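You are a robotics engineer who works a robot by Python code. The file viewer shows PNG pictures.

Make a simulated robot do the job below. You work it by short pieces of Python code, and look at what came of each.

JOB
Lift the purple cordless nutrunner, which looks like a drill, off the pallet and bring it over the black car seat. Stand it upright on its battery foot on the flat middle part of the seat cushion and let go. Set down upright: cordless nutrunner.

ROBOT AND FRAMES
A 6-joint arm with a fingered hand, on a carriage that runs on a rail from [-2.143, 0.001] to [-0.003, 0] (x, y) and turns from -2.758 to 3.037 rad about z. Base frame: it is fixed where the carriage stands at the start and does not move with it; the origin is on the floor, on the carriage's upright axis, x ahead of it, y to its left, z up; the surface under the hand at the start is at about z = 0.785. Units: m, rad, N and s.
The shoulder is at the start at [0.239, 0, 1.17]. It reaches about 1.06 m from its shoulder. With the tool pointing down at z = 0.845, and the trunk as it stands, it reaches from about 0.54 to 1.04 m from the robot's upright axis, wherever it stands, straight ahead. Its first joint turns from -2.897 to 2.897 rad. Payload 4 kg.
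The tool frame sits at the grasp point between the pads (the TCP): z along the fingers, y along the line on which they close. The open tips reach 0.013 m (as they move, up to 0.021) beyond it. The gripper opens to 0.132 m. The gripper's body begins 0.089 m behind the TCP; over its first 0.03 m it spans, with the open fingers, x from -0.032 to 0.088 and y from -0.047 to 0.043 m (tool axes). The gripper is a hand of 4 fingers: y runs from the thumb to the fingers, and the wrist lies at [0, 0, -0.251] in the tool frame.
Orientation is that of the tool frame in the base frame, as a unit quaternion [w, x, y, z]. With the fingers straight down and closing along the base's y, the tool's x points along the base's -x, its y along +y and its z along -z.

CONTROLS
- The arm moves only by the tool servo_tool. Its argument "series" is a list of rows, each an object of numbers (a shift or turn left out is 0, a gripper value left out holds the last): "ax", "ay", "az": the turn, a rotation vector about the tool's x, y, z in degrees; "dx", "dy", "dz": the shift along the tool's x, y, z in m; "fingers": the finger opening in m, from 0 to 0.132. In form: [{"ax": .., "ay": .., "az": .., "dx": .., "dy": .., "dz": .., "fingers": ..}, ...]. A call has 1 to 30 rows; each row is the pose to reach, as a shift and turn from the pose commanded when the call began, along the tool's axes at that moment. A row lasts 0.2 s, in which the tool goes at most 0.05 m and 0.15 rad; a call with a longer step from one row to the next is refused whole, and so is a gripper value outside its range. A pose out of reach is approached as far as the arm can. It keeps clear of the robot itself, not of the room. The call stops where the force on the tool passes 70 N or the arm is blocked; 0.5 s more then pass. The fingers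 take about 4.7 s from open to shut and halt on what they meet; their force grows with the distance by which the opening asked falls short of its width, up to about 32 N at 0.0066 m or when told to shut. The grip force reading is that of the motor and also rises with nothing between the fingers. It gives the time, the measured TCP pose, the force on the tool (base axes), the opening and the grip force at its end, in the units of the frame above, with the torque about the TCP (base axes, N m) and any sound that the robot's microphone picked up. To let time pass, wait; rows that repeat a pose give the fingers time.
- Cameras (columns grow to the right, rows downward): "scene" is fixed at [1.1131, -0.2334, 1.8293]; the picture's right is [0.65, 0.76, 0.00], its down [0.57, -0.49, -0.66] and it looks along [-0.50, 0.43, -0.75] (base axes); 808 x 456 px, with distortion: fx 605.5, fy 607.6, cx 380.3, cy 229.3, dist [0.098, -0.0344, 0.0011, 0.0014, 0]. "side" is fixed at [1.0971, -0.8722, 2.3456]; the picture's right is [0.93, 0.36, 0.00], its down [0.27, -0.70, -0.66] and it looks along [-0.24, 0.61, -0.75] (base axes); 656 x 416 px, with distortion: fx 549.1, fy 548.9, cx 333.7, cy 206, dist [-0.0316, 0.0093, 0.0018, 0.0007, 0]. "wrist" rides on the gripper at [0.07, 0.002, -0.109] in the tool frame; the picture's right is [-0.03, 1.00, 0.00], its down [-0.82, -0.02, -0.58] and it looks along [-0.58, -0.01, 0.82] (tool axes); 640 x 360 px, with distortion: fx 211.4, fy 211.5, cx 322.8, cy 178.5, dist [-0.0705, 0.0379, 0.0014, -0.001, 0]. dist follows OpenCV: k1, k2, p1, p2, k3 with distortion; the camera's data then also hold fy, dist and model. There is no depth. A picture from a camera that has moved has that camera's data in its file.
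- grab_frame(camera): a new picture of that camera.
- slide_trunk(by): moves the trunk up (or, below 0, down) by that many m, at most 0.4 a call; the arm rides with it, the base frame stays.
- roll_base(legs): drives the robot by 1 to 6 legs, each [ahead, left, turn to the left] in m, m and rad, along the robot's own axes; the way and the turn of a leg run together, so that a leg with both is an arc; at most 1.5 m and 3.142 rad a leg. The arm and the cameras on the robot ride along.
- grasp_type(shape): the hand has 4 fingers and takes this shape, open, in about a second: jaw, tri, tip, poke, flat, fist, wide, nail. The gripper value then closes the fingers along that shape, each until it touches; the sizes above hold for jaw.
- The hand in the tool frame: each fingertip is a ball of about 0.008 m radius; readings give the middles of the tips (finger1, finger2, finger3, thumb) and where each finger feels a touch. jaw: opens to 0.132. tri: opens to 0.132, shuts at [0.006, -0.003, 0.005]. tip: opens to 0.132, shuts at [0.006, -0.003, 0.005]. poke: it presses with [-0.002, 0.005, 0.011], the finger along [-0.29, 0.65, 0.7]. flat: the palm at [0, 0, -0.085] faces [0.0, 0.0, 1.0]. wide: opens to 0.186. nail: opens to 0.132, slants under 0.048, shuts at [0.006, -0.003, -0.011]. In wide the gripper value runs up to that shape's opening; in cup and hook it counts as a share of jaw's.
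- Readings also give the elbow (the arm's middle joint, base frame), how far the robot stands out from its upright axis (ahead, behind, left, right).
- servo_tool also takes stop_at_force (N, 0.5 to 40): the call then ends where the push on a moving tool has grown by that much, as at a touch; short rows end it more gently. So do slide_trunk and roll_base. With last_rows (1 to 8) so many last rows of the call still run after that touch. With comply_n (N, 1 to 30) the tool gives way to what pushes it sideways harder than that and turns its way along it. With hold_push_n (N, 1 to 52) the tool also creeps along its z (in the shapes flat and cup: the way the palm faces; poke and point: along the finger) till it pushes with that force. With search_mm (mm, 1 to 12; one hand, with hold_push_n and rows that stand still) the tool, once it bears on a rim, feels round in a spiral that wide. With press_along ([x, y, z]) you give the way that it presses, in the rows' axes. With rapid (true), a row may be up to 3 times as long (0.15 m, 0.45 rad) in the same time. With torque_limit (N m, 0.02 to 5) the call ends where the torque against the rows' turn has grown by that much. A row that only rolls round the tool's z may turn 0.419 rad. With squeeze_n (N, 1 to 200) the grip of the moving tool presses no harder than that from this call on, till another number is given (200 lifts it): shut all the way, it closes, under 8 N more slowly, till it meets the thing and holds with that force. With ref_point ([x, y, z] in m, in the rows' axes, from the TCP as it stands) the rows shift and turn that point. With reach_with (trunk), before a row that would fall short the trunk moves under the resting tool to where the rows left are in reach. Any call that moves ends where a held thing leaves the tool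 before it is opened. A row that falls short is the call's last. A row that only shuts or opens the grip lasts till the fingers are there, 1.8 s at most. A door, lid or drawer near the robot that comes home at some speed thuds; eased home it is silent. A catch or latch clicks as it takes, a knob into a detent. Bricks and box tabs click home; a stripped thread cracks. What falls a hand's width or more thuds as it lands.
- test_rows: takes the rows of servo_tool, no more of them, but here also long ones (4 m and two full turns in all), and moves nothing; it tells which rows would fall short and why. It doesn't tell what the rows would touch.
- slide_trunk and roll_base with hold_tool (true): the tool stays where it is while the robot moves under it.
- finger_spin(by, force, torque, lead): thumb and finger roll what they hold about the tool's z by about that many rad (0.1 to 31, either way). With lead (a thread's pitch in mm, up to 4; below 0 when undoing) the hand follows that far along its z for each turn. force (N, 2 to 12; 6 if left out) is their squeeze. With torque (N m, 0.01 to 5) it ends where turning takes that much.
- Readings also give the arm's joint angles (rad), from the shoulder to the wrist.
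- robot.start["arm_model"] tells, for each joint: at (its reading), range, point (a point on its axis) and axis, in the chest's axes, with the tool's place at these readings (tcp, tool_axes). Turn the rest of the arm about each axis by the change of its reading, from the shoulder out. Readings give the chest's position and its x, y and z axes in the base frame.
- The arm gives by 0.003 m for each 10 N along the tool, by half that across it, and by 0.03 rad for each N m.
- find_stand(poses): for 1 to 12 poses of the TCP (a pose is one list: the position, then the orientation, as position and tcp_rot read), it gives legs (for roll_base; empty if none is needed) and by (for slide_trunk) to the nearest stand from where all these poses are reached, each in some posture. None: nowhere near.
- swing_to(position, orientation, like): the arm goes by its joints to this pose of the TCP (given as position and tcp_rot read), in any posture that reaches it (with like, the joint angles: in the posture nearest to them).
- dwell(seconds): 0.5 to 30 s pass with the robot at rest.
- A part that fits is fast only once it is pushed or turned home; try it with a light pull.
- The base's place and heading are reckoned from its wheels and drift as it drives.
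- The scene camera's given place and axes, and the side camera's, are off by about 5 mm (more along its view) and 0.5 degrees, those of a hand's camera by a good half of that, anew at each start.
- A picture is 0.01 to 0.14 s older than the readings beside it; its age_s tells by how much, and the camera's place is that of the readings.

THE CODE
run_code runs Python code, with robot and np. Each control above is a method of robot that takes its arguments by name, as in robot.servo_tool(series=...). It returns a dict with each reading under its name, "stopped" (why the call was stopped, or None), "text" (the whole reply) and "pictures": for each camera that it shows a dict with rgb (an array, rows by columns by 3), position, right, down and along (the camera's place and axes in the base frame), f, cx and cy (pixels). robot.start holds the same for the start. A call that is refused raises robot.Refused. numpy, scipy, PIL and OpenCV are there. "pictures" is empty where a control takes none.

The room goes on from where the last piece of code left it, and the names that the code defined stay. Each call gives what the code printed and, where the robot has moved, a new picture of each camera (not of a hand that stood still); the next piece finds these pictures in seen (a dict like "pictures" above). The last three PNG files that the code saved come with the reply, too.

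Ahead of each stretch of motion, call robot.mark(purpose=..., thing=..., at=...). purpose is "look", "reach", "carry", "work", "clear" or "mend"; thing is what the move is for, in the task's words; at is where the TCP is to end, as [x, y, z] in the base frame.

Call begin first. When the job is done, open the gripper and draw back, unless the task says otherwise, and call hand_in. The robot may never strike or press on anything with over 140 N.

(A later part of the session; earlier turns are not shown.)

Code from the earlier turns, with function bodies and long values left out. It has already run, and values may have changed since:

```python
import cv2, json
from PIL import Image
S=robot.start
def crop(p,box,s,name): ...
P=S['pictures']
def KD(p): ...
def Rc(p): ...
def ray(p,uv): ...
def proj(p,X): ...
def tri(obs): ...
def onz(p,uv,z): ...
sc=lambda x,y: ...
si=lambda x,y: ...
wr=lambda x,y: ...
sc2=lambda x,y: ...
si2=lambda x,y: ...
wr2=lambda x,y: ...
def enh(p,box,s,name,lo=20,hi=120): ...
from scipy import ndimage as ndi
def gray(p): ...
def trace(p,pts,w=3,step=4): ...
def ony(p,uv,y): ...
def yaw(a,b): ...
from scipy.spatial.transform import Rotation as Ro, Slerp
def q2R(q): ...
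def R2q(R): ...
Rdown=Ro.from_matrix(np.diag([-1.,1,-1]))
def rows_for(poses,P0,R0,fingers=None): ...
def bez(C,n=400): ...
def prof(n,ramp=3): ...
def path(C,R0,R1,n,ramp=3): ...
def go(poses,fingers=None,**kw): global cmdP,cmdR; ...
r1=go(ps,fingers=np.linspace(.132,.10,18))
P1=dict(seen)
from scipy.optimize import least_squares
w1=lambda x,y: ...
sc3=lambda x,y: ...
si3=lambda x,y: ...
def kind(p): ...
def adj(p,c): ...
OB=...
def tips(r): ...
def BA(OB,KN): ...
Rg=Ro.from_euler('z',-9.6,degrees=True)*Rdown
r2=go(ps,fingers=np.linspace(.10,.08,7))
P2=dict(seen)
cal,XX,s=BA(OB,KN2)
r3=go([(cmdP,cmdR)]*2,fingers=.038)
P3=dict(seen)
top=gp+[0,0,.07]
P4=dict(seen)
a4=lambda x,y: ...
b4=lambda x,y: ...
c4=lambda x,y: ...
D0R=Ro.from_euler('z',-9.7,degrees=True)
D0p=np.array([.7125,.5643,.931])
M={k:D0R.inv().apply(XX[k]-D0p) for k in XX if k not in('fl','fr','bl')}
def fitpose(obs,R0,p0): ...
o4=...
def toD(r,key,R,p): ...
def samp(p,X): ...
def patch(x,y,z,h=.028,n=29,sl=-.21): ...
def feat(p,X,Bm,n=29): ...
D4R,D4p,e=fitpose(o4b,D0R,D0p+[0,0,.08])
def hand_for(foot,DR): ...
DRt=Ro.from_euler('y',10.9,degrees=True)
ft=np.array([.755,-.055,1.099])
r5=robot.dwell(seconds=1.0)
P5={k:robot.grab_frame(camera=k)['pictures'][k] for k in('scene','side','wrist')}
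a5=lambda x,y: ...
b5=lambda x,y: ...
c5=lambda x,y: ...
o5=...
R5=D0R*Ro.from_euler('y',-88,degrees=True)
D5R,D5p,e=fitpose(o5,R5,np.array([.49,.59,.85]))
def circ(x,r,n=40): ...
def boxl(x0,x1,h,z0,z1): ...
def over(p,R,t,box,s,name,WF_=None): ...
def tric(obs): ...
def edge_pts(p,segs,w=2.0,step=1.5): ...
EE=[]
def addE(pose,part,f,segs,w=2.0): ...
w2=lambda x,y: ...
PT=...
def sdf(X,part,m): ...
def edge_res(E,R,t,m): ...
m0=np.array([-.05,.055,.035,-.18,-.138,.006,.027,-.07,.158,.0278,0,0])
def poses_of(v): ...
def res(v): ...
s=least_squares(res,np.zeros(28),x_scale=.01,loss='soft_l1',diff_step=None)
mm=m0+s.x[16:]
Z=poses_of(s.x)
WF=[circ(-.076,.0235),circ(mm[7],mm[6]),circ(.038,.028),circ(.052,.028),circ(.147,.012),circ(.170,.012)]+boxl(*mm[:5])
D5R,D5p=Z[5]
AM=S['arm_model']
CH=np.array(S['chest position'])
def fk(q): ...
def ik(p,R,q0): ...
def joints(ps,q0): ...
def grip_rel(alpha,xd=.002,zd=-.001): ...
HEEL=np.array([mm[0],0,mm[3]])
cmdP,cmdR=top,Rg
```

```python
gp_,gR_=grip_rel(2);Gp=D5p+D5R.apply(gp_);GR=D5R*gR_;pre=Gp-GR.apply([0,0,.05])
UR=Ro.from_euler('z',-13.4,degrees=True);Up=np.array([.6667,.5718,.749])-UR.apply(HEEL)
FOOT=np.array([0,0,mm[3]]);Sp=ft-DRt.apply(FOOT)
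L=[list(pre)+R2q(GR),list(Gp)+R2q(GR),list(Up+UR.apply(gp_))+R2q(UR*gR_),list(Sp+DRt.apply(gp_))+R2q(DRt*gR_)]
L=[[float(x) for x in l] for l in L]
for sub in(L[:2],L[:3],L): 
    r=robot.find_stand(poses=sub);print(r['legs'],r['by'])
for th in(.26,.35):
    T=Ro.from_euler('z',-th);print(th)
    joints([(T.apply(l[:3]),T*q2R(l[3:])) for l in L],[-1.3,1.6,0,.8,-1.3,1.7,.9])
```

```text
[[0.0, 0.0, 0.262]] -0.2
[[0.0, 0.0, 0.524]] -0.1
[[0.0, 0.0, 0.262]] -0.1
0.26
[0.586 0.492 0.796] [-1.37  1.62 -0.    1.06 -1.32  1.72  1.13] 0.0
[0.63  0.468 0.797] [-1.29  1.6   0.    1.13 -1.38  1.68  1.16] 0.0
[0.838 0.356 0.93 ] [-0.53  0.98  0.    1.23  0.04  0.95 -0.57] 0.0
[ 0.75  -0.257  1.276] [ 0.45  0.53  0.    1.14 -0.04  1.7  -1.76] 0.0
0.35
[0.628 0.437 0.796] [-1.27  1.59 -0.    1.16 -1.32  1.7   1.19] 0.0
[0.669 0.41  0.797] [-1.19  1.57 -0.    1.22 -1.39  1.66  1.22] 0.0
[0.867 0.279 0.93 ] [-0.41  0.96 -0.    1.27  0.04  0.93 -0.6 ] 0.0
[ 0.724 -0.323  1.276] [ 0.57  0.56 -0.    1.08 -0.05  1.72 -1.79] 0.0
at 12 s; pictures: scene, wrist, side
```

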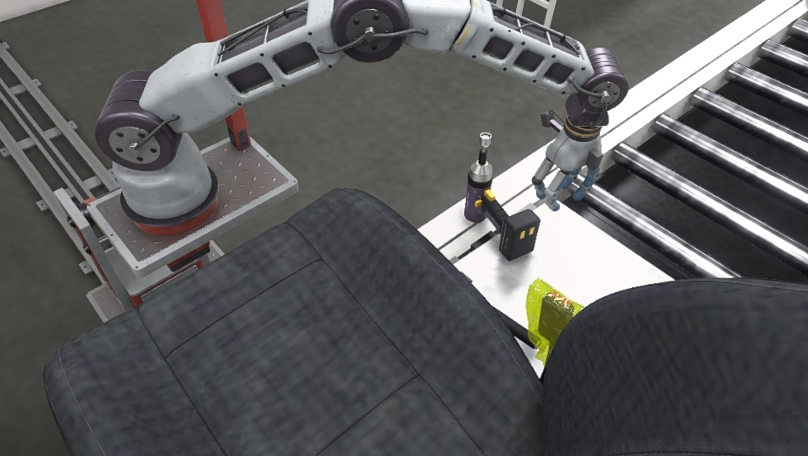

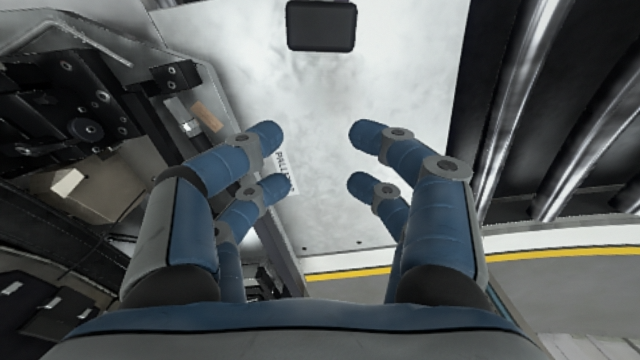

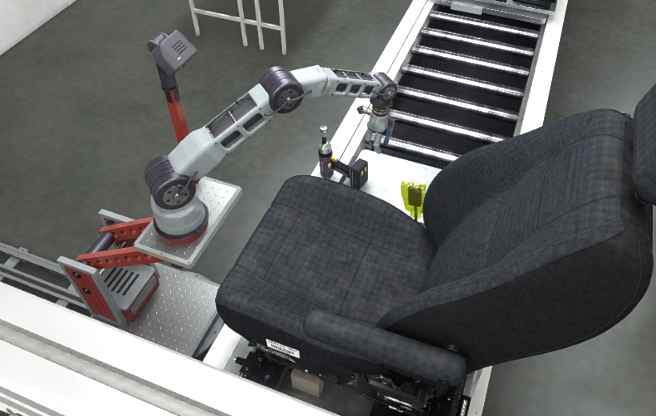

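```python
robot.mark(purpose='mend',thing='cordless nutrunner',at=[float(x) for x in Gp])
r6=robot.roll_base(legs=[[0,0,.262]]);print(r6['text'])
cmdP,cmdR=np.array(r6['position']),q2R(r6['tcp_rot'])
```

```text
t: 13.6
position: [0.7131, 0.5645, 0.9975]
tcp_rot: [0.001, 0.086, 0.996, -0.003]
contact_force: [-0.8, -1.4, 0.3]
ft_torque: [-0.04, 0.02, 0.03]
opening: 0.0385
grasp_force: 0.1
shape: jaw
fingertips: [[0.0178, 0.0265, 0.0045], [-0.0176, 0.0271, 0.0041], [-0.0175, -0.0259, 0.0041], [0.02, -0.0272, 0.0056]]
joint angles: [-0.874, 0.997, 0.0, 0.997, -0.002, 1.152, -0.525]
elbow: [0.4811, 0.2918, 1.3672]
trunk travel left (down, up): [-0.485, 0.143]
robot x, y, heading: [0.0021, -0.0022, -0.001]
stands out: [0.771, 2.373, 0.632, 0.238]
chest position: [0.2399, -0.0007, 1.1696]
chest axes: [[1.0, 0.0, 0.0], [0.0, 1.0, 0.0], [0.0, 0.0, 1.0]]
stopped in leg 1: the held thing left the tool; the commanded pose is now the measured one
at 14 s; pictures: scene, wrist, side
```

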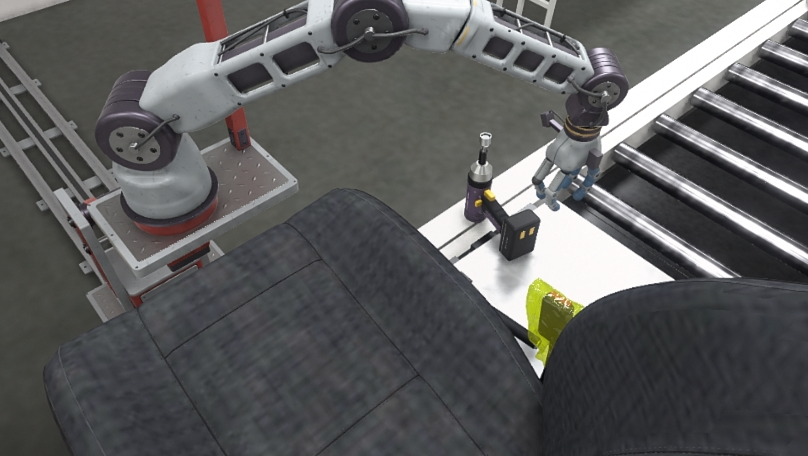

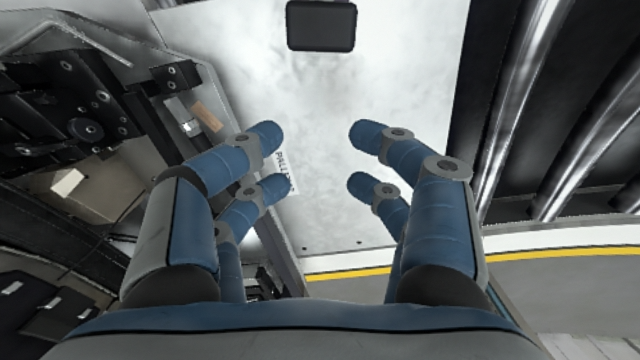

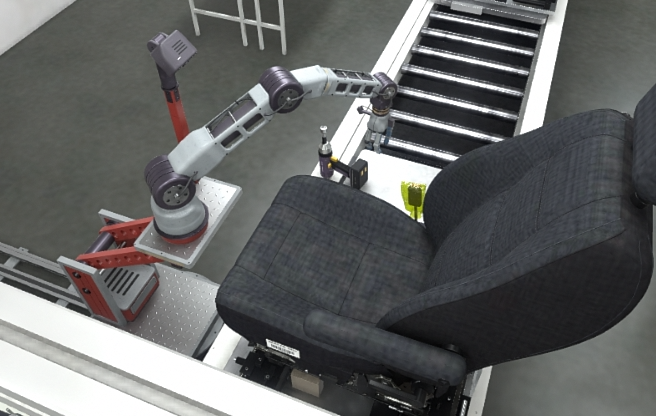

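```python
r6=robot.roll_base(legs=[[0,0,.262]]);print(r6['text'])
cmdP,cmdR=np.array(r6['position']),q2R(r6['tcp_rot'])
```

```text
t: 14.9
position: [0.5424, 0.7292, 0.998]
tcp_rot: [0.001, -0.047, 0.999, -0.003]
contact_force: [0.3, -0.1, 1.1]
ft_torque: [0.01, 0.02, -0.03]
opening: 0.0385
grasp_force: 0.1
shape: jaw
fingertips: [[0.0178, 0.0265, 0.0045], [-0.0176, 0.0271, 0.0041], [-0.018, -0.0273, 0.0049], [0.02, -0.0272, 0.0056]]
joint angles: [-0.874, 0.998, 0.0, 0.995, -0.003, 1.152, -0.525]
elbow: [0.3896, 0.4058, 1.3656]
trunk travel left (down, up): [-0.485, 0.143]
robot x, y, heading: [-0.0024, -0.0001, 0.262]
stands out: [0.771, 2.326, 0.743, 0.238]
chest position: [0.2308, 0.0622, 1.1693]
chest axes: [[0.9658, 0.2594, 0.0], [-0.2594, 0.9658, 0.0], [0.0, 0.0, 1.0]]
at 15 s; pictures: scene, wrist, side
```

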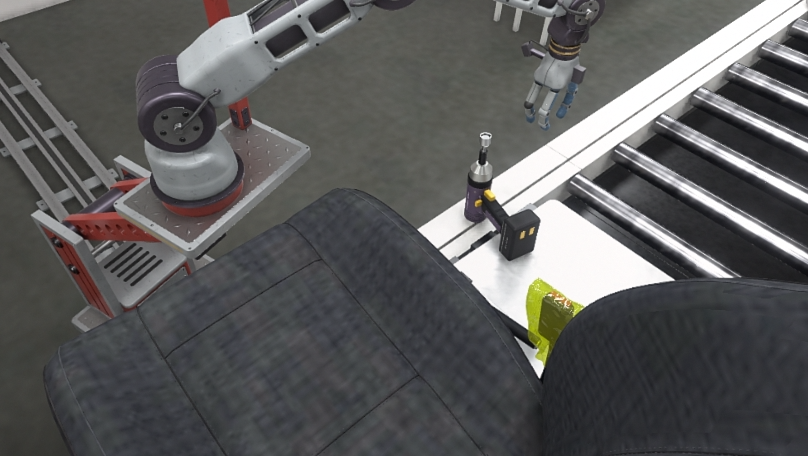

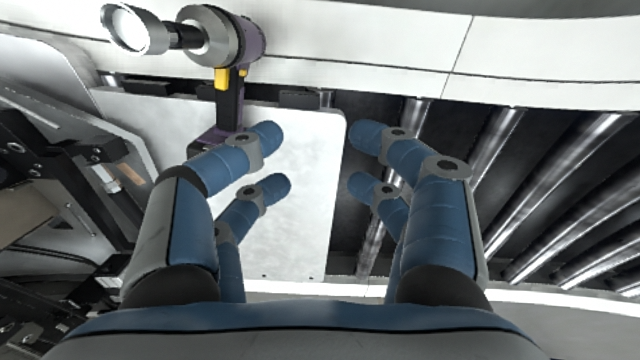

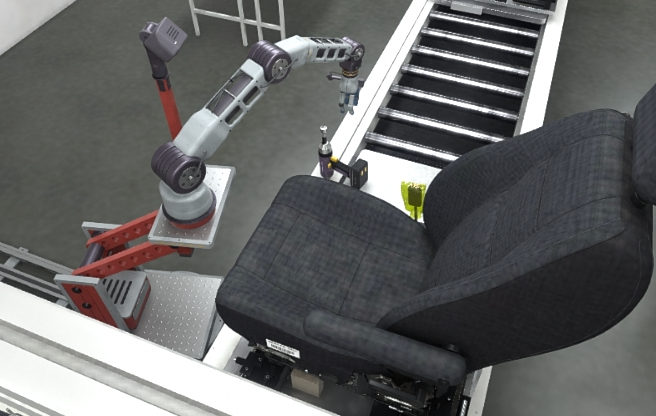

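```python
P6=dict(seen)
over(P6['wrist'],D5R,D5p,(90,0,310,180),5,'a.png');crop(P6['wrist'],(180,30,290,160),8,'b.png')
def handpts(op):
    h=op/2+.008;pts=[]
    for x in(-.018,.018):
        for sg in(-1,1):
            K=np.array([[x,sg*h,.005],[x,sg*max(.055,h),-.04],[x,sg*.028,-.09]])
            for a,b in zip(K[:-1],K[1:]): pts+=list(np.linspace(a,b,6))
    pts+=[[x,y,z] for x in(-.025,.03,.08) for y in(-.035,0,.035) for z in(-.095,-.125)]
    return np.array(pts)
def clear(p,R,op,DR,Dp):
    X=p+R.apply(handpts(op));Y=DR.inv().apply(X-Dp);rr=np.hypot(Y[:,1],Y[:,2])
    d=np.minimum(np.hypot(np.maximum(rr-.028,0),np.maximum(Y[:,0]-.085,0)),np.hypot(np.maximum(rr-.012,0),np.maximum(Y[:,0]-.172,0)))
    dr=np.hypot(np.maximum(.432-X[:,0],0),np.maximum(X[:,2]-.72,0))
    return round(d.min()-.011,3),round(dr.min()-.011,3)
pre=Gp-GR.apply([0,0,.045])
n=16
ps=path([cmdP,[.44,.735,.985],[.385,.67,.87],[.39,.638,.80],pre],cmdR,GR,n)
fg=np.minimum(.10,np.linspace(.044,.125,n))
for (p,R),f in zip(ps,fg): print(np.round(p,3),clear(p,R,f,D5R,D5p))
print((cmdR.inv()*GR).magnitude()/(n-3))
print(robot.test_rows(series=rows_for(ps+[(Gp,GR),(Up+UR.apply(gp_),UR*gR_)],cmdP,cmdR))['text'])
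```

```text
[0.536 0.729 0.997] (np.float64(0.072), np.float64(0.26))
[0.525 0.729 0.995] (np.float64(0.064), np.float64(0.256))
[0.508 0.728 0.989] (np.float64(0.054), np.float64(0.248))
[0.487 0.724 0.978] (np.float64(0.044), np.float64(0.235))
[0.468 0.718 0.964] (np.float64(0.037), np.float64(0.219))
[0.451 0.711 0.948] (np.float64(0.028), np.float64(0.201))
[0.437 0.703 0.931] (np.float64(0.025), np.float64(0.181))
[0.426 0.693 0.912] (np.float64(0.027), np.float64(0.161))
[0.416 0.683 0.892] (np.float64(0.031), np.float64(0.141))
[0.41  0.672 0.872] (np.float64(0.029), np.float64(0.121))
[0.406 0.661 0.851] (np.float64(0.036), np.float64(0.1))
[0.407 0.649 0.83 ] (np.float64(0.042), np.float64(0.079))
[0.416 0.638 0.81 ] (np.float64(0.043), np.float64(0.059))
[0.428 0.63  0.8  ] (np.float64(0.038), np.float64(0.05))
[0.439 0.626 0.796] (np.float64(0.033), np.float64(0.047))
[0.445 0.625 0.796] (np.float64(0.031), np.float64(0.046))
0.12441972969166427
every row is in reach
fingertips at the last pose, as now bent (base frame): [[0.706, 0.59, 0.923], [0.741, 0.581, 0.921], [0.729, 0.529, 0.921], [0.693, 0.538, 0.923]]
at 15 s; pictures: scene, wrist, side, a.png, b.png
```

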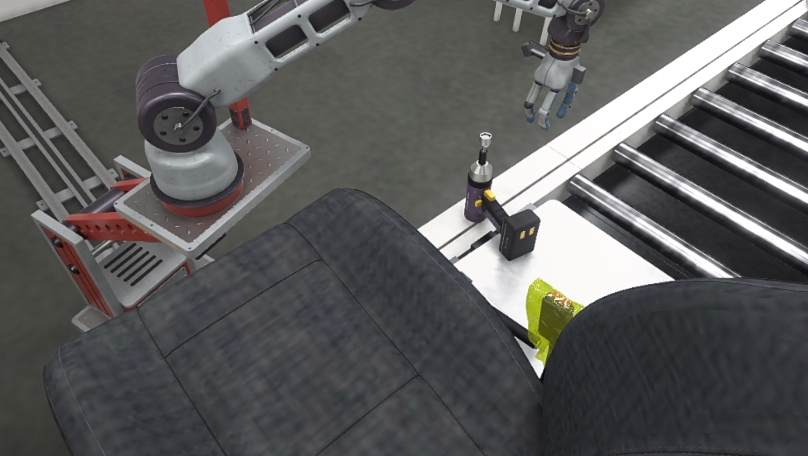

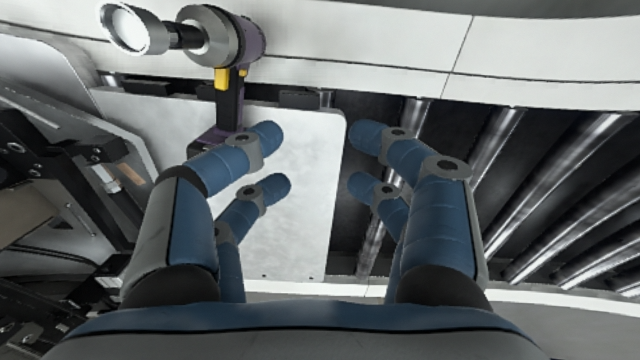

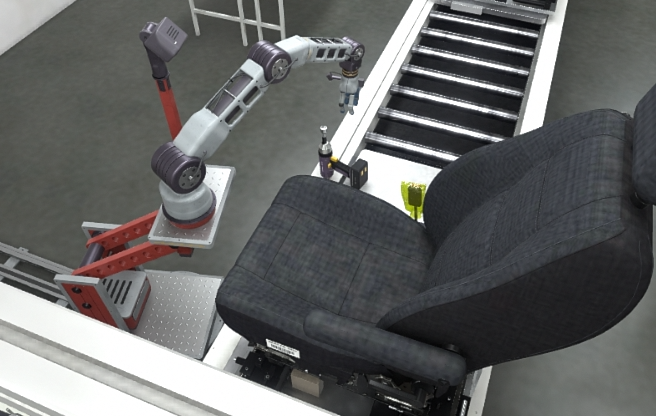

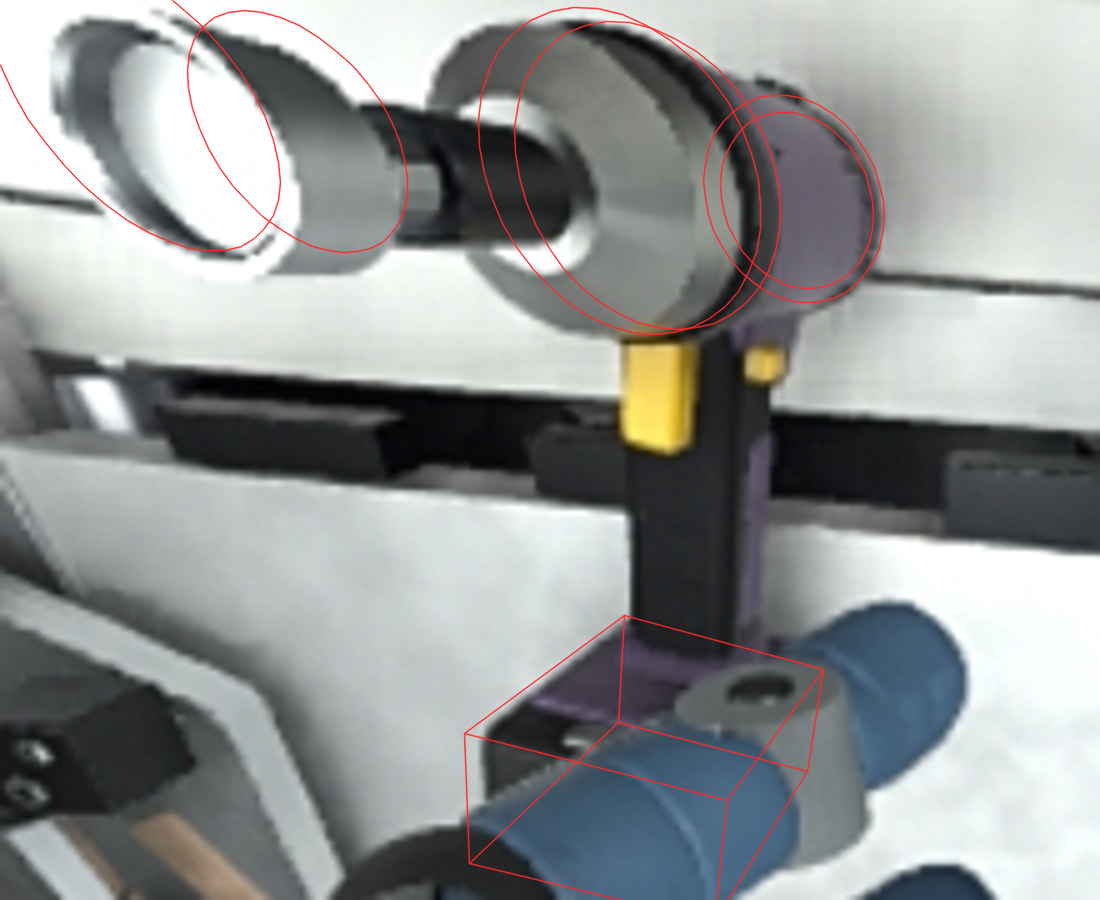

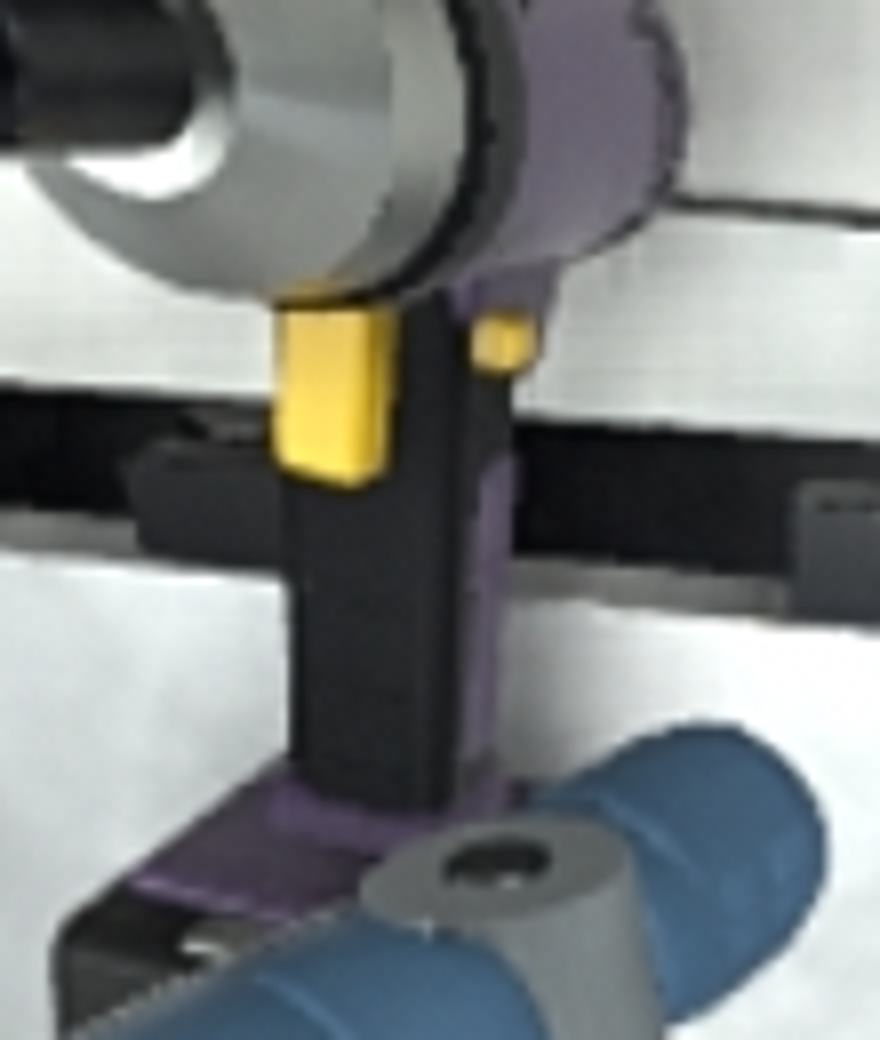

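```python
robot.mark(purpose='mend',thing='cordless nutrunner',at=[float(x) for x in Gp])
r7=go(ps,fingers=fg)
```

```text
t: 19.1
position: [0.4442, 0.6252, 0.7921]
tcp_rot: [0.71, 0.08, 0.695, -0.083]
contact_force: [-0.7, -0.5, 0.0]
ft_torque: [0.01, 0.03, 0.0]
opening: 0.0986
grasp_force: 0.1
shape: jaw
fingertips: [[0.0179, 0.0565, 0.0046], [-0.0177, 0.058, 0.0064], [-0.0185, -0.0572, 0.006], [0.0195, -0.0581, 0.0049]]
joint angles: [-1.36, 1.623, 0.0, 1.066, -1.325, 1.714, 1.129]
elbow: [0.2108, 0.4808, 1.1086]
joints allow a turn about the tool's z of: [1.745, -4.014]
trunk travel left (down, up): [-0.485, 0.143]
robot x, y, heading: [-0.0024, -0.0001, 0.264]
stands out: [0.635, 2.325, 0.744, 0.238]
chest position: [0.2307, 0.0623, 1.1693]
chest axes: [[0.9657, 0.2597, 0.0], [-0.2597, 0.9657, 0.0], [0.0, 0.0, 1.0]]
at 19 s; pictures: scene, wrist, side
```

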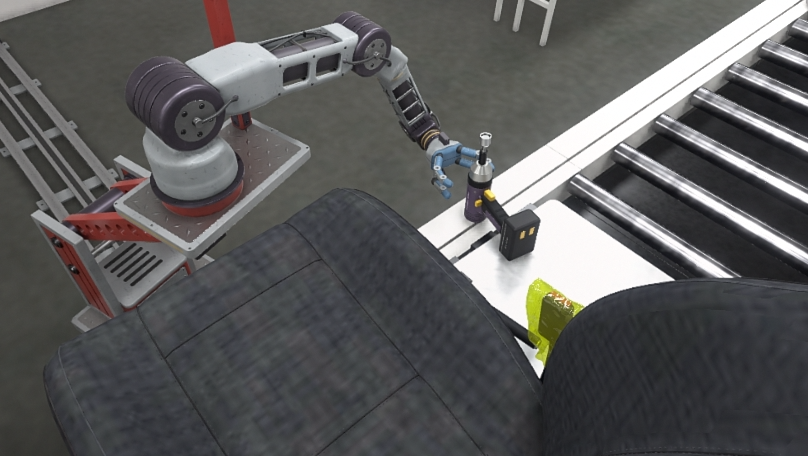

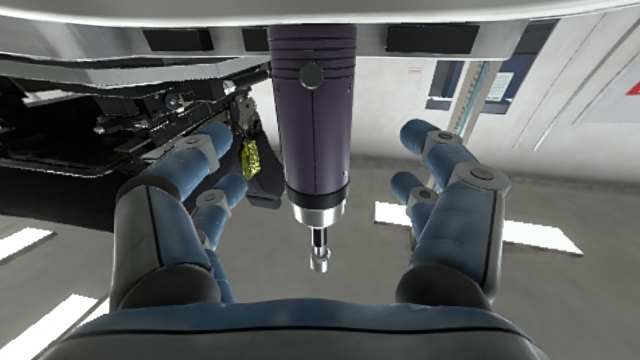

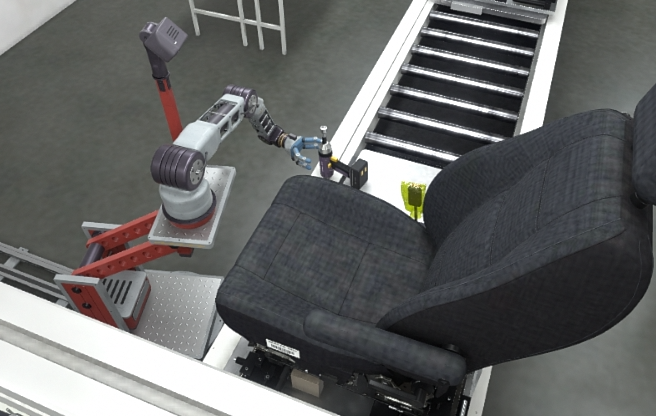

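```python
P7={k:robot.grab_frame(camera=k)['pictures'][k] for k in('scene','side','wrist')}
print({a:b for a,b in P7['wrist'].items() if a!='rgb'})
crop(P7['wrist'],(250,10,380,280),4,'a.png');over(P7['wrist'],D5R,D5p,(250,10,380,280),4,'b.png');crop(P2['wrist'],(230,0,390,300),4,'c.png')
```

```text
{'position': array([0.3391, 0.6526, 0.7203]), 'right': array([0.2291, 0.9732, 0.0241]), 'down': array([-0.584 ,  0.1177,  0.8031]), 'along': array([ 0.7788, -0.198 ,  0.5953]), 'f': 211.4, 'cx': 322.8, 'cy': 178.5, 'fy': 211.5, 'dist': array([-0.0705,  0.0379,  0.0014, -0.001 ,  0.    ]), 'model': 'radial', 'age_s': 0.035}
at 19 s; pictures: a.png, b.png, c.png
```

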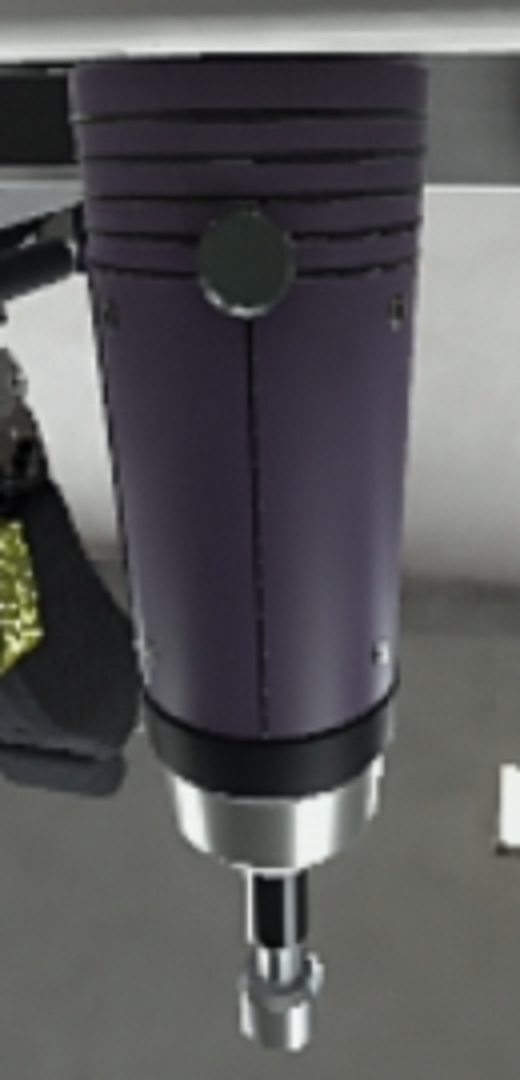

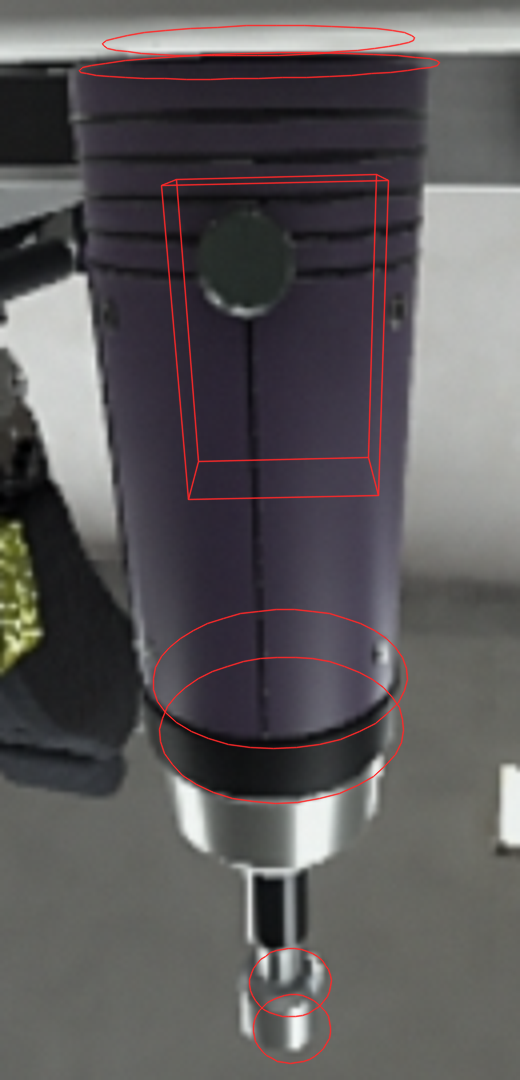

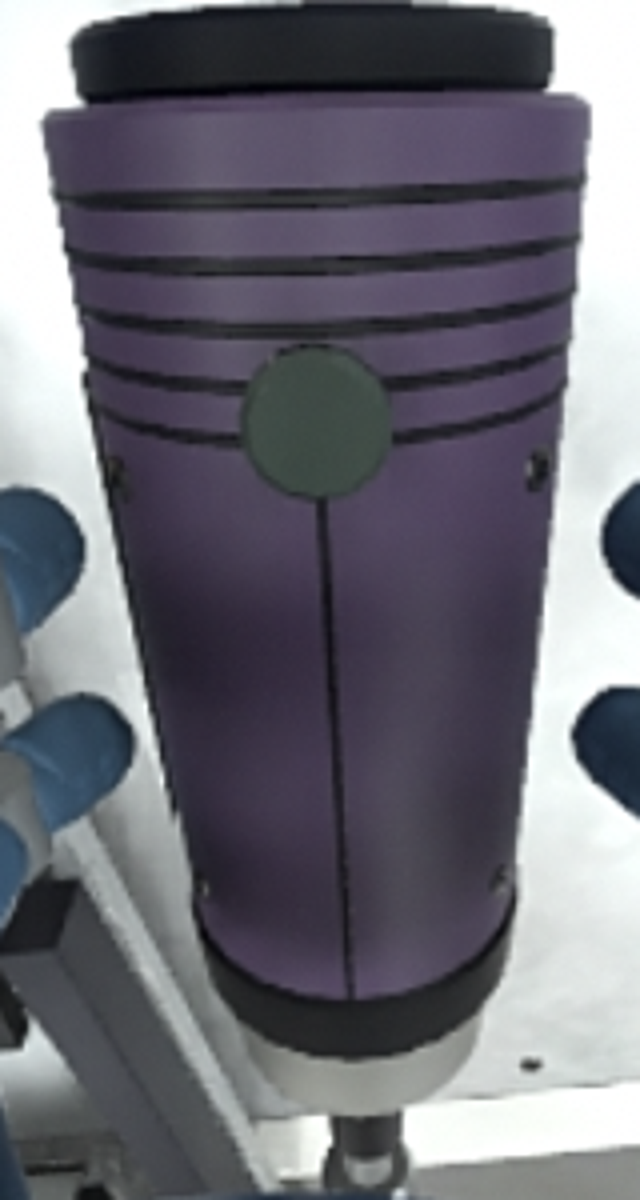

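```python
w7=lambda x,y:(P7['wrist'],np.array([250+x/4-.5,10+y/4-.5]))
w2c=lambda x,y:(P2['wrist'],np.array([230+x/4-.5,y/4-.5]))
names=['led','sRL','sRR','sFL','sFR','ring0','ring1','sock']
V1=dict(zip(names,[w1(285,258),w1(173,299),w1(391,299),w1(183,571),w1(366,573),w1(275,641),w1(274,696),w1(266,899)]))
V2=dict(zip(names,[w2c(318,422),w2c(116,475),w2c(538,470),w2c(203,886),w2c(501,880),w2c(351,998),w2c(354,1059)]))
V7=dict(zip(names,[w7(246,261),w7(110,314),w7(397,312),w7(147,658),w7(380,654),w7(265,738),w7(268,796),w7(277,1008)]))
def model(g): return dict(led=[g[0],0,g[1]],sRL=[g[2],-g[4],g[5]],sRR=[g[2],g[4],g[5]],sFL=[g[3],-g[4],g[5]],sFR=[g[3],g[4],g[5]],ring0=[g[6],0,g[8]],ring1=[g[7],0,g[8]],sock=[g[9],0,0])
g0=np.array([-.0466,.028,-.038,.026,.0225,.0155,.037,.051,.0285,.157])
def res(g):
    Mo=model(g);out=[(g-g0)/.004]
    for V in(V1,V2):
        for k,(p,uv) in V.items(): out.append((proj(adj(p,cal),Z[0][0].apply(Mo[k])+Z[0][1])[0]-uv)/.4)
    return np.concatenate(out)
s=least_squares(res,g0,x_scale=.01);Mo=model(s.x);print(s.x,np.sqrt(np.mean(s.fun**2)))
def pnp(V,R0,p0,extra=None):
    def res(v):
        R=Ro.from_rotvec(v[:3])*R0
        out=[(proj(adj(p,cal),R.apply(Mo[k])+p0+v[3:])[0]-uv)/.4 for k,(p,uv) in V.items()]
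        if extra: out+=[edge_res(E,R,p0+v[3:],mm)*w for E,w in extra]
        return np.concatenate(out)
    s=least_squares(res,np.zeros(6),x_scale=.01,loss='soft_l1');return Ro.from_rotvec(s.x[:3])*R0,p0+s.x[3:],np.sqrt(np.mean(s.fun**2))
for ex in(None,[(E,.15) for E in EE if E[0]==5 and E[1]=='b']):
    D7R,D7p,e=pnp(V7,D5R,D5p,ex);print((D7R*Ro.from_euler('y',90,degrees=True)).as_euler('ZYX',degrees=True),D7p,e,'heel',D7R.apply(HEEL)+D7p)
R_,p_,e=pnp(V2,*Z[0]);print('first grasp tips',toD(r2,'fingertips',R_,p_))
# tool pose implied by each wrist picture against the reading and the command
for r,p in((S,P['wrist']),(r1,P1['wrist']),(r2,P2['wrist']),(r3,P3['wrist']),(r5,P5['wrist']),(r6,P6['wrist']),(r7,P7['wrist'])):
    R=q2R(r['tcp_rot']);print(R.inv().apply(p['position']-np.array(r['position'])),R.inv().apply(p['along']))
print(cmdP,r7['position'],np.degrees((cmdR.inv()*q2R(r7['tcp_rot'])).as_rotvec()))
```

```text
[-0.0472  0.0286 -0.038   0.0251  0.0227  0.015   0.0389  0.0552  0.0254
  0.1596] 1.1644216023976337
[-13.2232  -3.4227   0.5353] [0.4861 0.6126 0.7932] 1.5552877161932368 heel [0.6657 0.5709 0.7529]
[-12.6659  -3.4831   0.5053] [0.4863 0.6127 0.7932] 0.668069706028666 heel [0.6663 0.5727 0.7532]
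first grasp tips [[-0.0184  0.0465 -0.0112]
 [ 0.0179  0.0474 -0.0108]
 [ 0.0171 -0.0451 -0.0105]
 [-0.0183 -0.0468 -0.0105]]
[ 0.0704  0.0035 -0.1097] [-0.5746 -0.0176  0.8183]
[ 0.0697  0.0027 -0.1079] [-0.5763 -0.0117  0.8171]
[ 0.0695  0.0026 -0.109 ] [-0.578  -0.0138  0.816 ]
[ 0.0711  0.0019 -0.1099] [-0.5772 -0.0132  0.8164]
[ 0.0703  0.0007 -0.1079] [-0.5743 -0.0119  0.8185]
[ 0.0699  0.0022 -0.1069] [-0.5765 -0.0133  0.817 ]
[ 0.0694  0.0027 -0.1101] [-0.5778 -0.0155  0.8161]
[0.4446 0.6248 0.7957] [0.4442, 0.6252, 0.7921] [-0.1866  0.1007 -0.0596]
at 19 s; pictures: none, as the robot has not moved
```

```python
pairs=((S,P['wrist']),(r1,P1['wrist']),(r2,P2['wrist']),(r3,P3['wrist']),(r5,P5['wrist']),(r6,P6['wrist']),(r7,P7['wrist']))
camp=np.array([.07,.0022,-.109])
camR=Ro.concatenate([q2R(r['tcp_rot']).inv()*Ro.from_matrix(Rc(p).T) for r,p in pairs]).mean()
def tool_of(p):
    R=Ro.from_matrix(Rc(p).T)*camR.inv();return np.array(p['position'])-R.apply(camp),R
tp,tR=tool_of(P7['wrist']);offP=cmdP-tp;print(tp,offP,np.degrees((cmdR.inv()*tR).as_rotvec()))
gp_,gR_=grip_rel(0,xd=.001,zd=.0007)
Gp=D7p+D7R.apply(gp_);GR=D7R*gR_
print(Gp,clear(Gp,GR,.08,D7R,D7p))
robot.mark(purpose='mend',thing='cordless nutrunner',at=[float(x) for x in Gp])
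r8=go(path([cmdP,Gp+offP],cmdR,GR,5,ramp=2),fingers=np.linspace(.095,.073,5))
P8=r8['pictures']
crop(P8['wrist'],(230,0,400,300),4,'a.png')
```

```text
[0.4431 0.6258 0.7928] [ 0.0015 -0.0009  0.0029] [-0.0974  0.003  -0.0211]
[0.4856 0.6129 0.7942] (np.float64(0.009), np.float64(0.015))
t: 20.6
position: [0.4866, 0.6124, 0.7944]
tcp_rot: [0.725, 0.08, 0.68, -0.077]
contact_force: [0.8, 0.3, -0.1]
ft_torque: [-0.03, 0.03, 0.0]
opening: 0.0765
grasp_force: 12.7
shape: jaw
fingertips: [[0.0174, 0.0451, 0.0046], [-0.0176, 0.0449, 0.0047], [-0.0177, -0.0449, 0.0045], [0.0189, -0.0458, 0.0045]]
joint angles: [-1.29, 1.62, 0.0, 1.115, -1.405, 1.709, 1.182]
elbow: [0.2385, 0.4843, 1.1115]
joints allow a turn about the tool's z of: [1.745, -4.189]
trunk travel left (down, up): [-0.485, 0.143]
robot x, y, heading: [-0.0024, -0.0001, 0.264]
stands out: [0.667, 2.325, 0.744, 0.238]
chest position: [0.2307, 0.0622, 1.1693]
chest axes: [[0.9657, 0.2598, 0.0], [-0.2598, 0.9657, 0.0], [0.0, 0.0, 1.0]]
Traceback (most recent call last):
  File "code29", line 14, in <module>
    crop(P8['wrist'],(230,0,400,300),4,'a.png')
         ~~^^^^^^^^^
KeyError: 'wrist'
at 21 s; pictures: scene, wrist, side
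```

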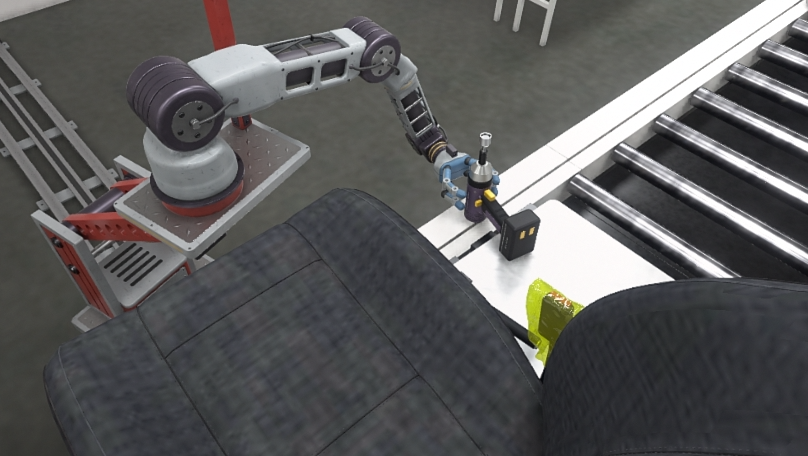

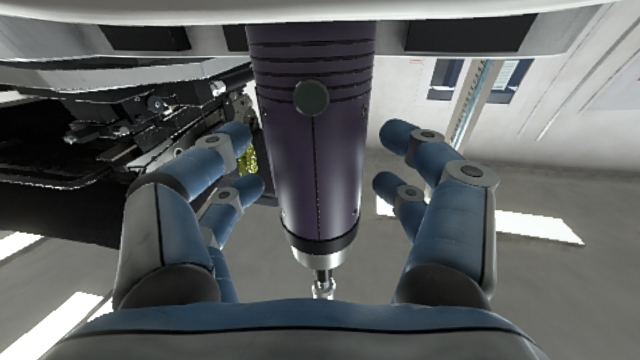

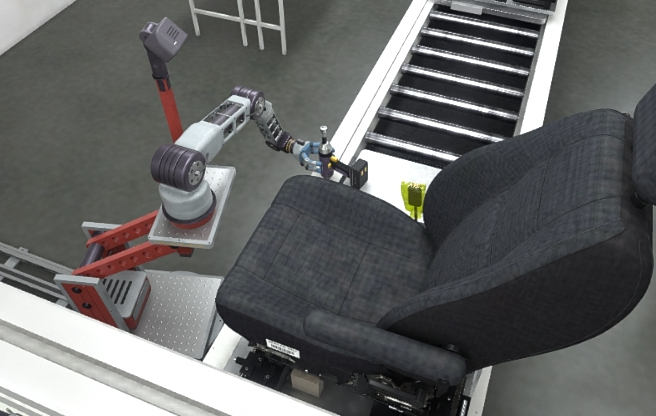

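```python
P8=dict(seen)
def show(p,R,t,name,box=(230,0,400,300),s=4):
    im=np.array(Image.fromarray(p['rgb']).crop(box).resize(((box[2]-box[0])*s,(box[3]-box[1])*s),Image.BICUBIC))
    im=(255*(im/255.)**.7).astype(np.uint8)
    for k in Mo:
        uv=(proj(adj(p,cal),R.apply(Mo[k])+t)[0]+.5-box[:2])*s;print(k,np.round(uv).tolist(),end=' ')
        cv2.drawMarker(im,tuple(int(x) for x in np.round(uv)),(255,0,0),cv2.MARKER_CROSS,9,1)
    print();Image.fromarray(im).save(name)
show(P8['wrist'],D7R,D7p,'a.png')
tp,tR=tool_of(P8['wrist']);print(tp,D7R.inv().apply(tp-D7p))
```

```text
led [331.0, 385.0] sRL [140.0, 444.0] sRR [541.0, 435.0] sFL [212.0, 849.0] sFR [504.0, 844.0] ring0 [360.0, 958.0] ring1 [363.0, 1021.0] sock [374.0, 1172.0] 
[0.4855 0.613  0.7947] [0.0015 0.0001 0.0008]
at 21 s; pictures: a.png
```

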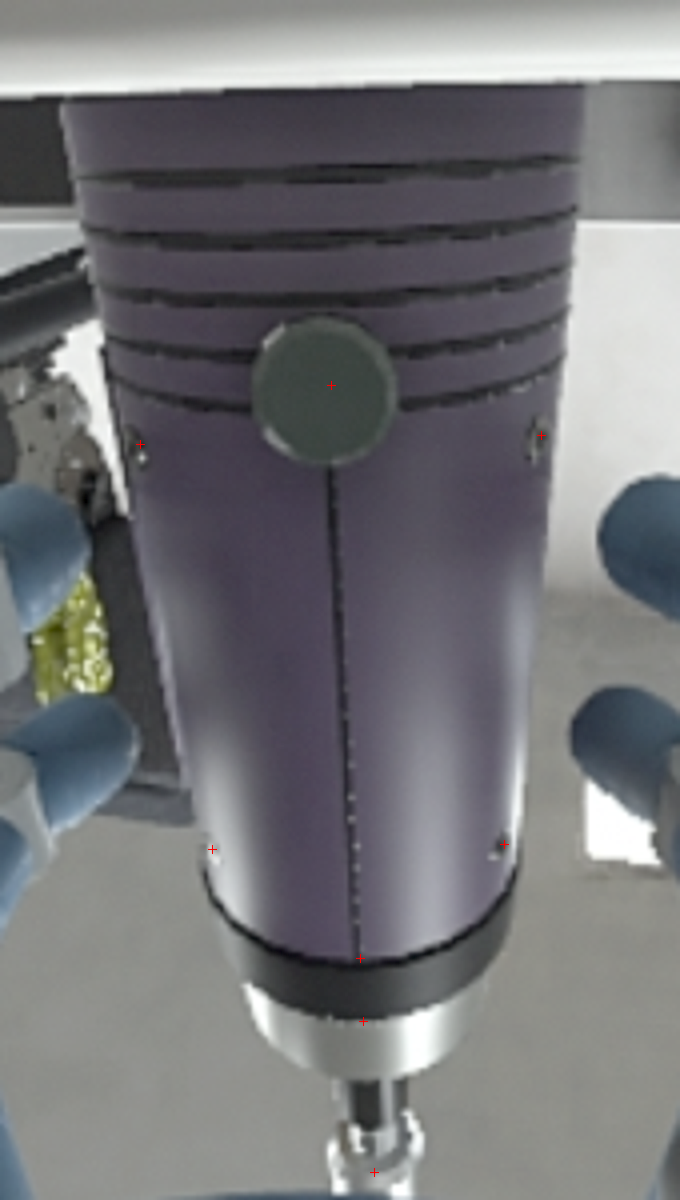

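```python
r9=go([(cmdP,cmdR)]*2,fingers=0.0)
```

```text
t: 22.2
position: [0.4885, 0.6114, 0.7943]
tcp_rot: [0.725, 0.079, 0.68, -0.078]
contact_force: [2.4, -2.3, 0.5]
mean force: [0.87, -0.7, 0.25]
ft_torque: [-0.11, 0.01, 0.0]
opening: 0.0488
grasp_force: 31.8
shape: jaw
fingertips: [[0.0184, 0.0333, 0.0046], [-0.0177, 0.0332, 0.0048], [-0.018, -0.0311, 0.0039], [0.0189, -0.0302, 0.0039]]
touch: [[0.018, 0.0286, 0.0031], [-0.0179, 0.0284, 0.0051], [-0.0178, -0.0256, 0.0039], [0.0195, -0.0255, 0.0038]]
joint angles: [-1.288, 1.62, 0.0, 1.121, -1.407, 1.707, 1.182]
elbow: [0.2404, 0.4828, 1.1077]
joints allow a turn about the tool's z of: [1.745, -4.189]
trunk travel left (down, up): [-0.485, 0.143]
robot x, y, heading: [-0.0024, -0.0001, 0.262]
stands out: [0.661, 2.325, 0.744, 0.238]
chest position: [0.2308, 0.0622, 1.1693]
chest axes: [[0.9657, 0.2596, 0.0], [-0.2596, 0.9657, 0.0001], [0.0001, 0.0, 1.0]]
at 22 s; pictures: scene, wrist, side
```

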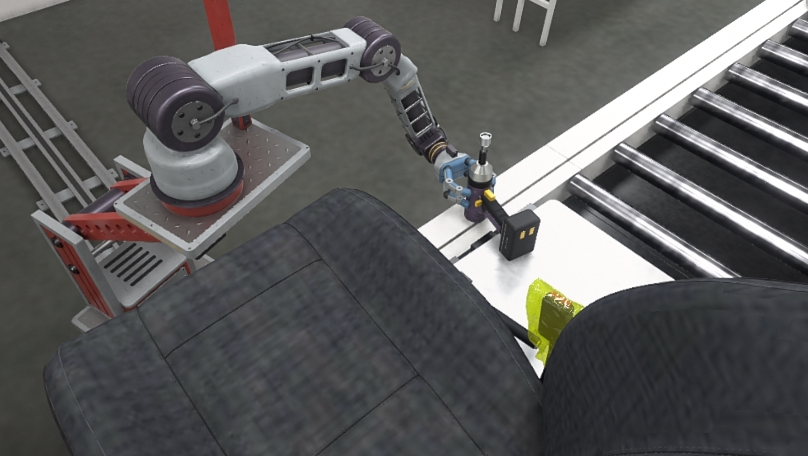

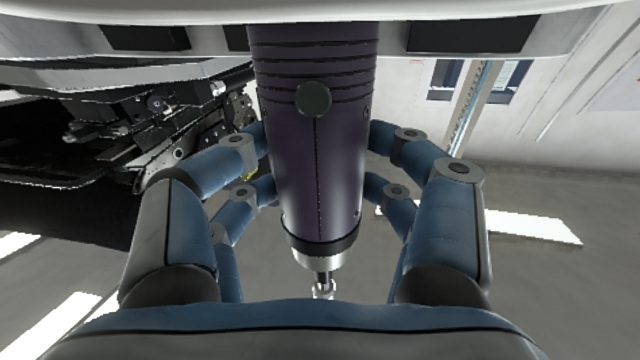

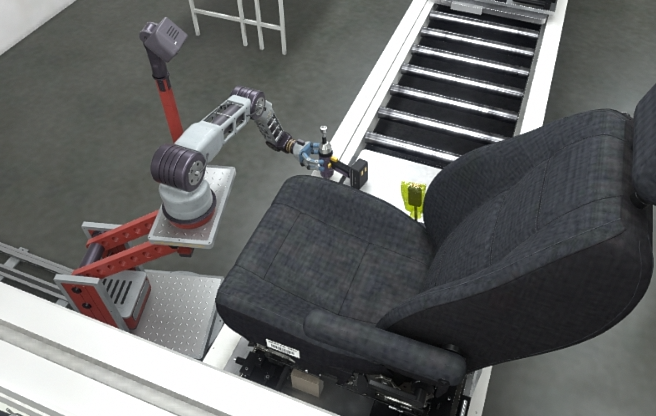

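```python
P9=dict(seen)
def track(pa,pb,pts,h=9,sr=14):
    ga=cv2.resize(pa['rgb'],None,fx=4,fy=4,interpolation=cv2.INTER_CUBIC).astype(np.float32).mean(2);gb=cv2.resize(pb['rgb'],None,fx=4,fy=4,interpolation=cv2.INTER_CUBIC).astype(np.float32).mean(2)
    f=lambda g:(np.log(g+5)-cv2.GaussianBlur(np.log(g+5),(0,0),8)).astype(np.float32)
    ga,gb=f(ga),f(gb);out=[]
    for (u,v,hh) in pts:
        u,v=int(u*4),int(v*4);H=hh*4;S_=sr*4
        m=cv2.matchTemplate(gb[v-H-S_:v+H+S_,u-H-S_:u+H+S_],ga[v-H:v+H,u-H:u+H],cv2.TM_CCOEFF_NORMED)
        j,i=np.unravel_index(m.argmax(),m.shape);out.append((float(i-S_)/4,float(j-S_)/4,round(float(m.max()),2)))
    return out
TP=[(313,99,24),(267,113,6),(366,111,6),(321,243,16),(323,280,12)]
heel0=D7R.apply(HEEL)+D7p;yawD=np.radians(-12.7);ph0=-93.5
cR0=cmdR;cP0=cmdP.copy()
def pivot(ph):
    u=(ph-ph0)/(0-ph0)
    DR=Ro.from_euler('z',yawD)*Ro.from_euler('x',.5*(1-u),degrees=True)*Ro.from_euler('y',ph,degrees=True)
    zc=.7505-.0015*u+max(0,.042*np.sin(np.radians(-90-ph)))
    Dp=np.array([heel0[0],heel0[1],zc])-DR.apply(HEEL)
    return Dp+DR.apply(gp_)+offP*(1-u)+np.array([0,0,.0005])*u,DR*gR_
print(pivot(ph0)[0]-cmdP,np.degrees((pivot(ph0)[1].inv()*cmdR).magnitude()),pivot(0)[0])
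robot.mark(purpose='mend',thing='cordless nutrunner',at=[float(x) for x in pivot(0)[0]])
r10=go([pivot(ph0+8*u) for u in prof(4,2)])
wa=robot.grab_frame(camera='wrist')['pictures']['wrist']
print(track(P9['wrist'],wa,TP))
r=robot.dwell(seconds=1.0);print({k:r.get(k) for k in('position','mean force','ft_torque','opening','grasp_force','fingertips')})
wb=robot.grab_frame(camera='wrist')['pictures']['wrist']
print(track(P9['wrist'],wb,TP))
```

```text
[ 0.      0.0002 -0.0001] 0.06724339888618129 [0.7172 0.5613 0.9318]
t: 23.4
position: [0.4925, 0.6112, 0.8141]
tcp_rot: [0.674, 0.083, 0.73, -0.074]
contact_force: [-0.7, 0.5, -7.6]
ft_torque: [-0.05, -0.1, -0.02]
opening: 0.0489
grasp_force: 32.5
shape: jaw
fingertips: [[0.0184, 0.0333, 0.0046], [-0.0177, 0.0332, 0.0048], [-0.0181, -0.0298, 0.0037], [0.0185, -0.0302, 0.0038]]
touch: [[0.0179, 0.0289, 0.0034], [-0.0177, 0.0299, 0.0033], [-0.0178, -0.0258, 0.0034], [0.0188, -0.0266, 0.0038]]
joint angles: [-1.278, 1.478, 0.0, 1.278, -1.365, 1.569, 1.197]
elbow: [0.2435, 0.4841, 1.1717]
joints allow a turn about the tool's z of: [1.745, -4.189]
trunk travel left (down, up): [-0.485, 0.143]
robot x, y, heading: [-0.0024, -0.0001, 0.264]
stands out: [0.667, 2.325, 0.744, 0.238]
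chest position: [0.2308, 0.0624, 1.1692]
chest axes: [[0.9657, 0.2598, -0.0001], [-0.2598, 0.9657, -0.0001], [0.0001, 0.0001, 1.0]]
[(1.75, -2.5, 0.59), (8.25, 0.25, 0.63), (1.25, -1.5, 0.92), (1.0, 0.25, 0.88), (-0.25, 1.5, 0.76)]
{'position': [0.4925, 0.6112, 0.814], 'mean force': [-0.53, -0.01, -7.19], 'ft_torque': [-0.08, -0.07, 0.0], 'opening': 0.0489, 'grasp_force': 32.2, 'fingertips': [[0.0184, 0.0333, 0.0046], [-0.0177, 0.0332, 0.0048], [-0.0181, -0.0298, 0.0037], [0.0185, -0.0302, 0.0038]]}
[(1.75, -2.25, 0.59), (-1.0, -8.75, 0.61), (1.25, -2.0, 0.91), (1.0, 0.25, 0.88), (0.0, 1.5, 0.81)]
at 24 s; pictures: scene, wrist, side
```

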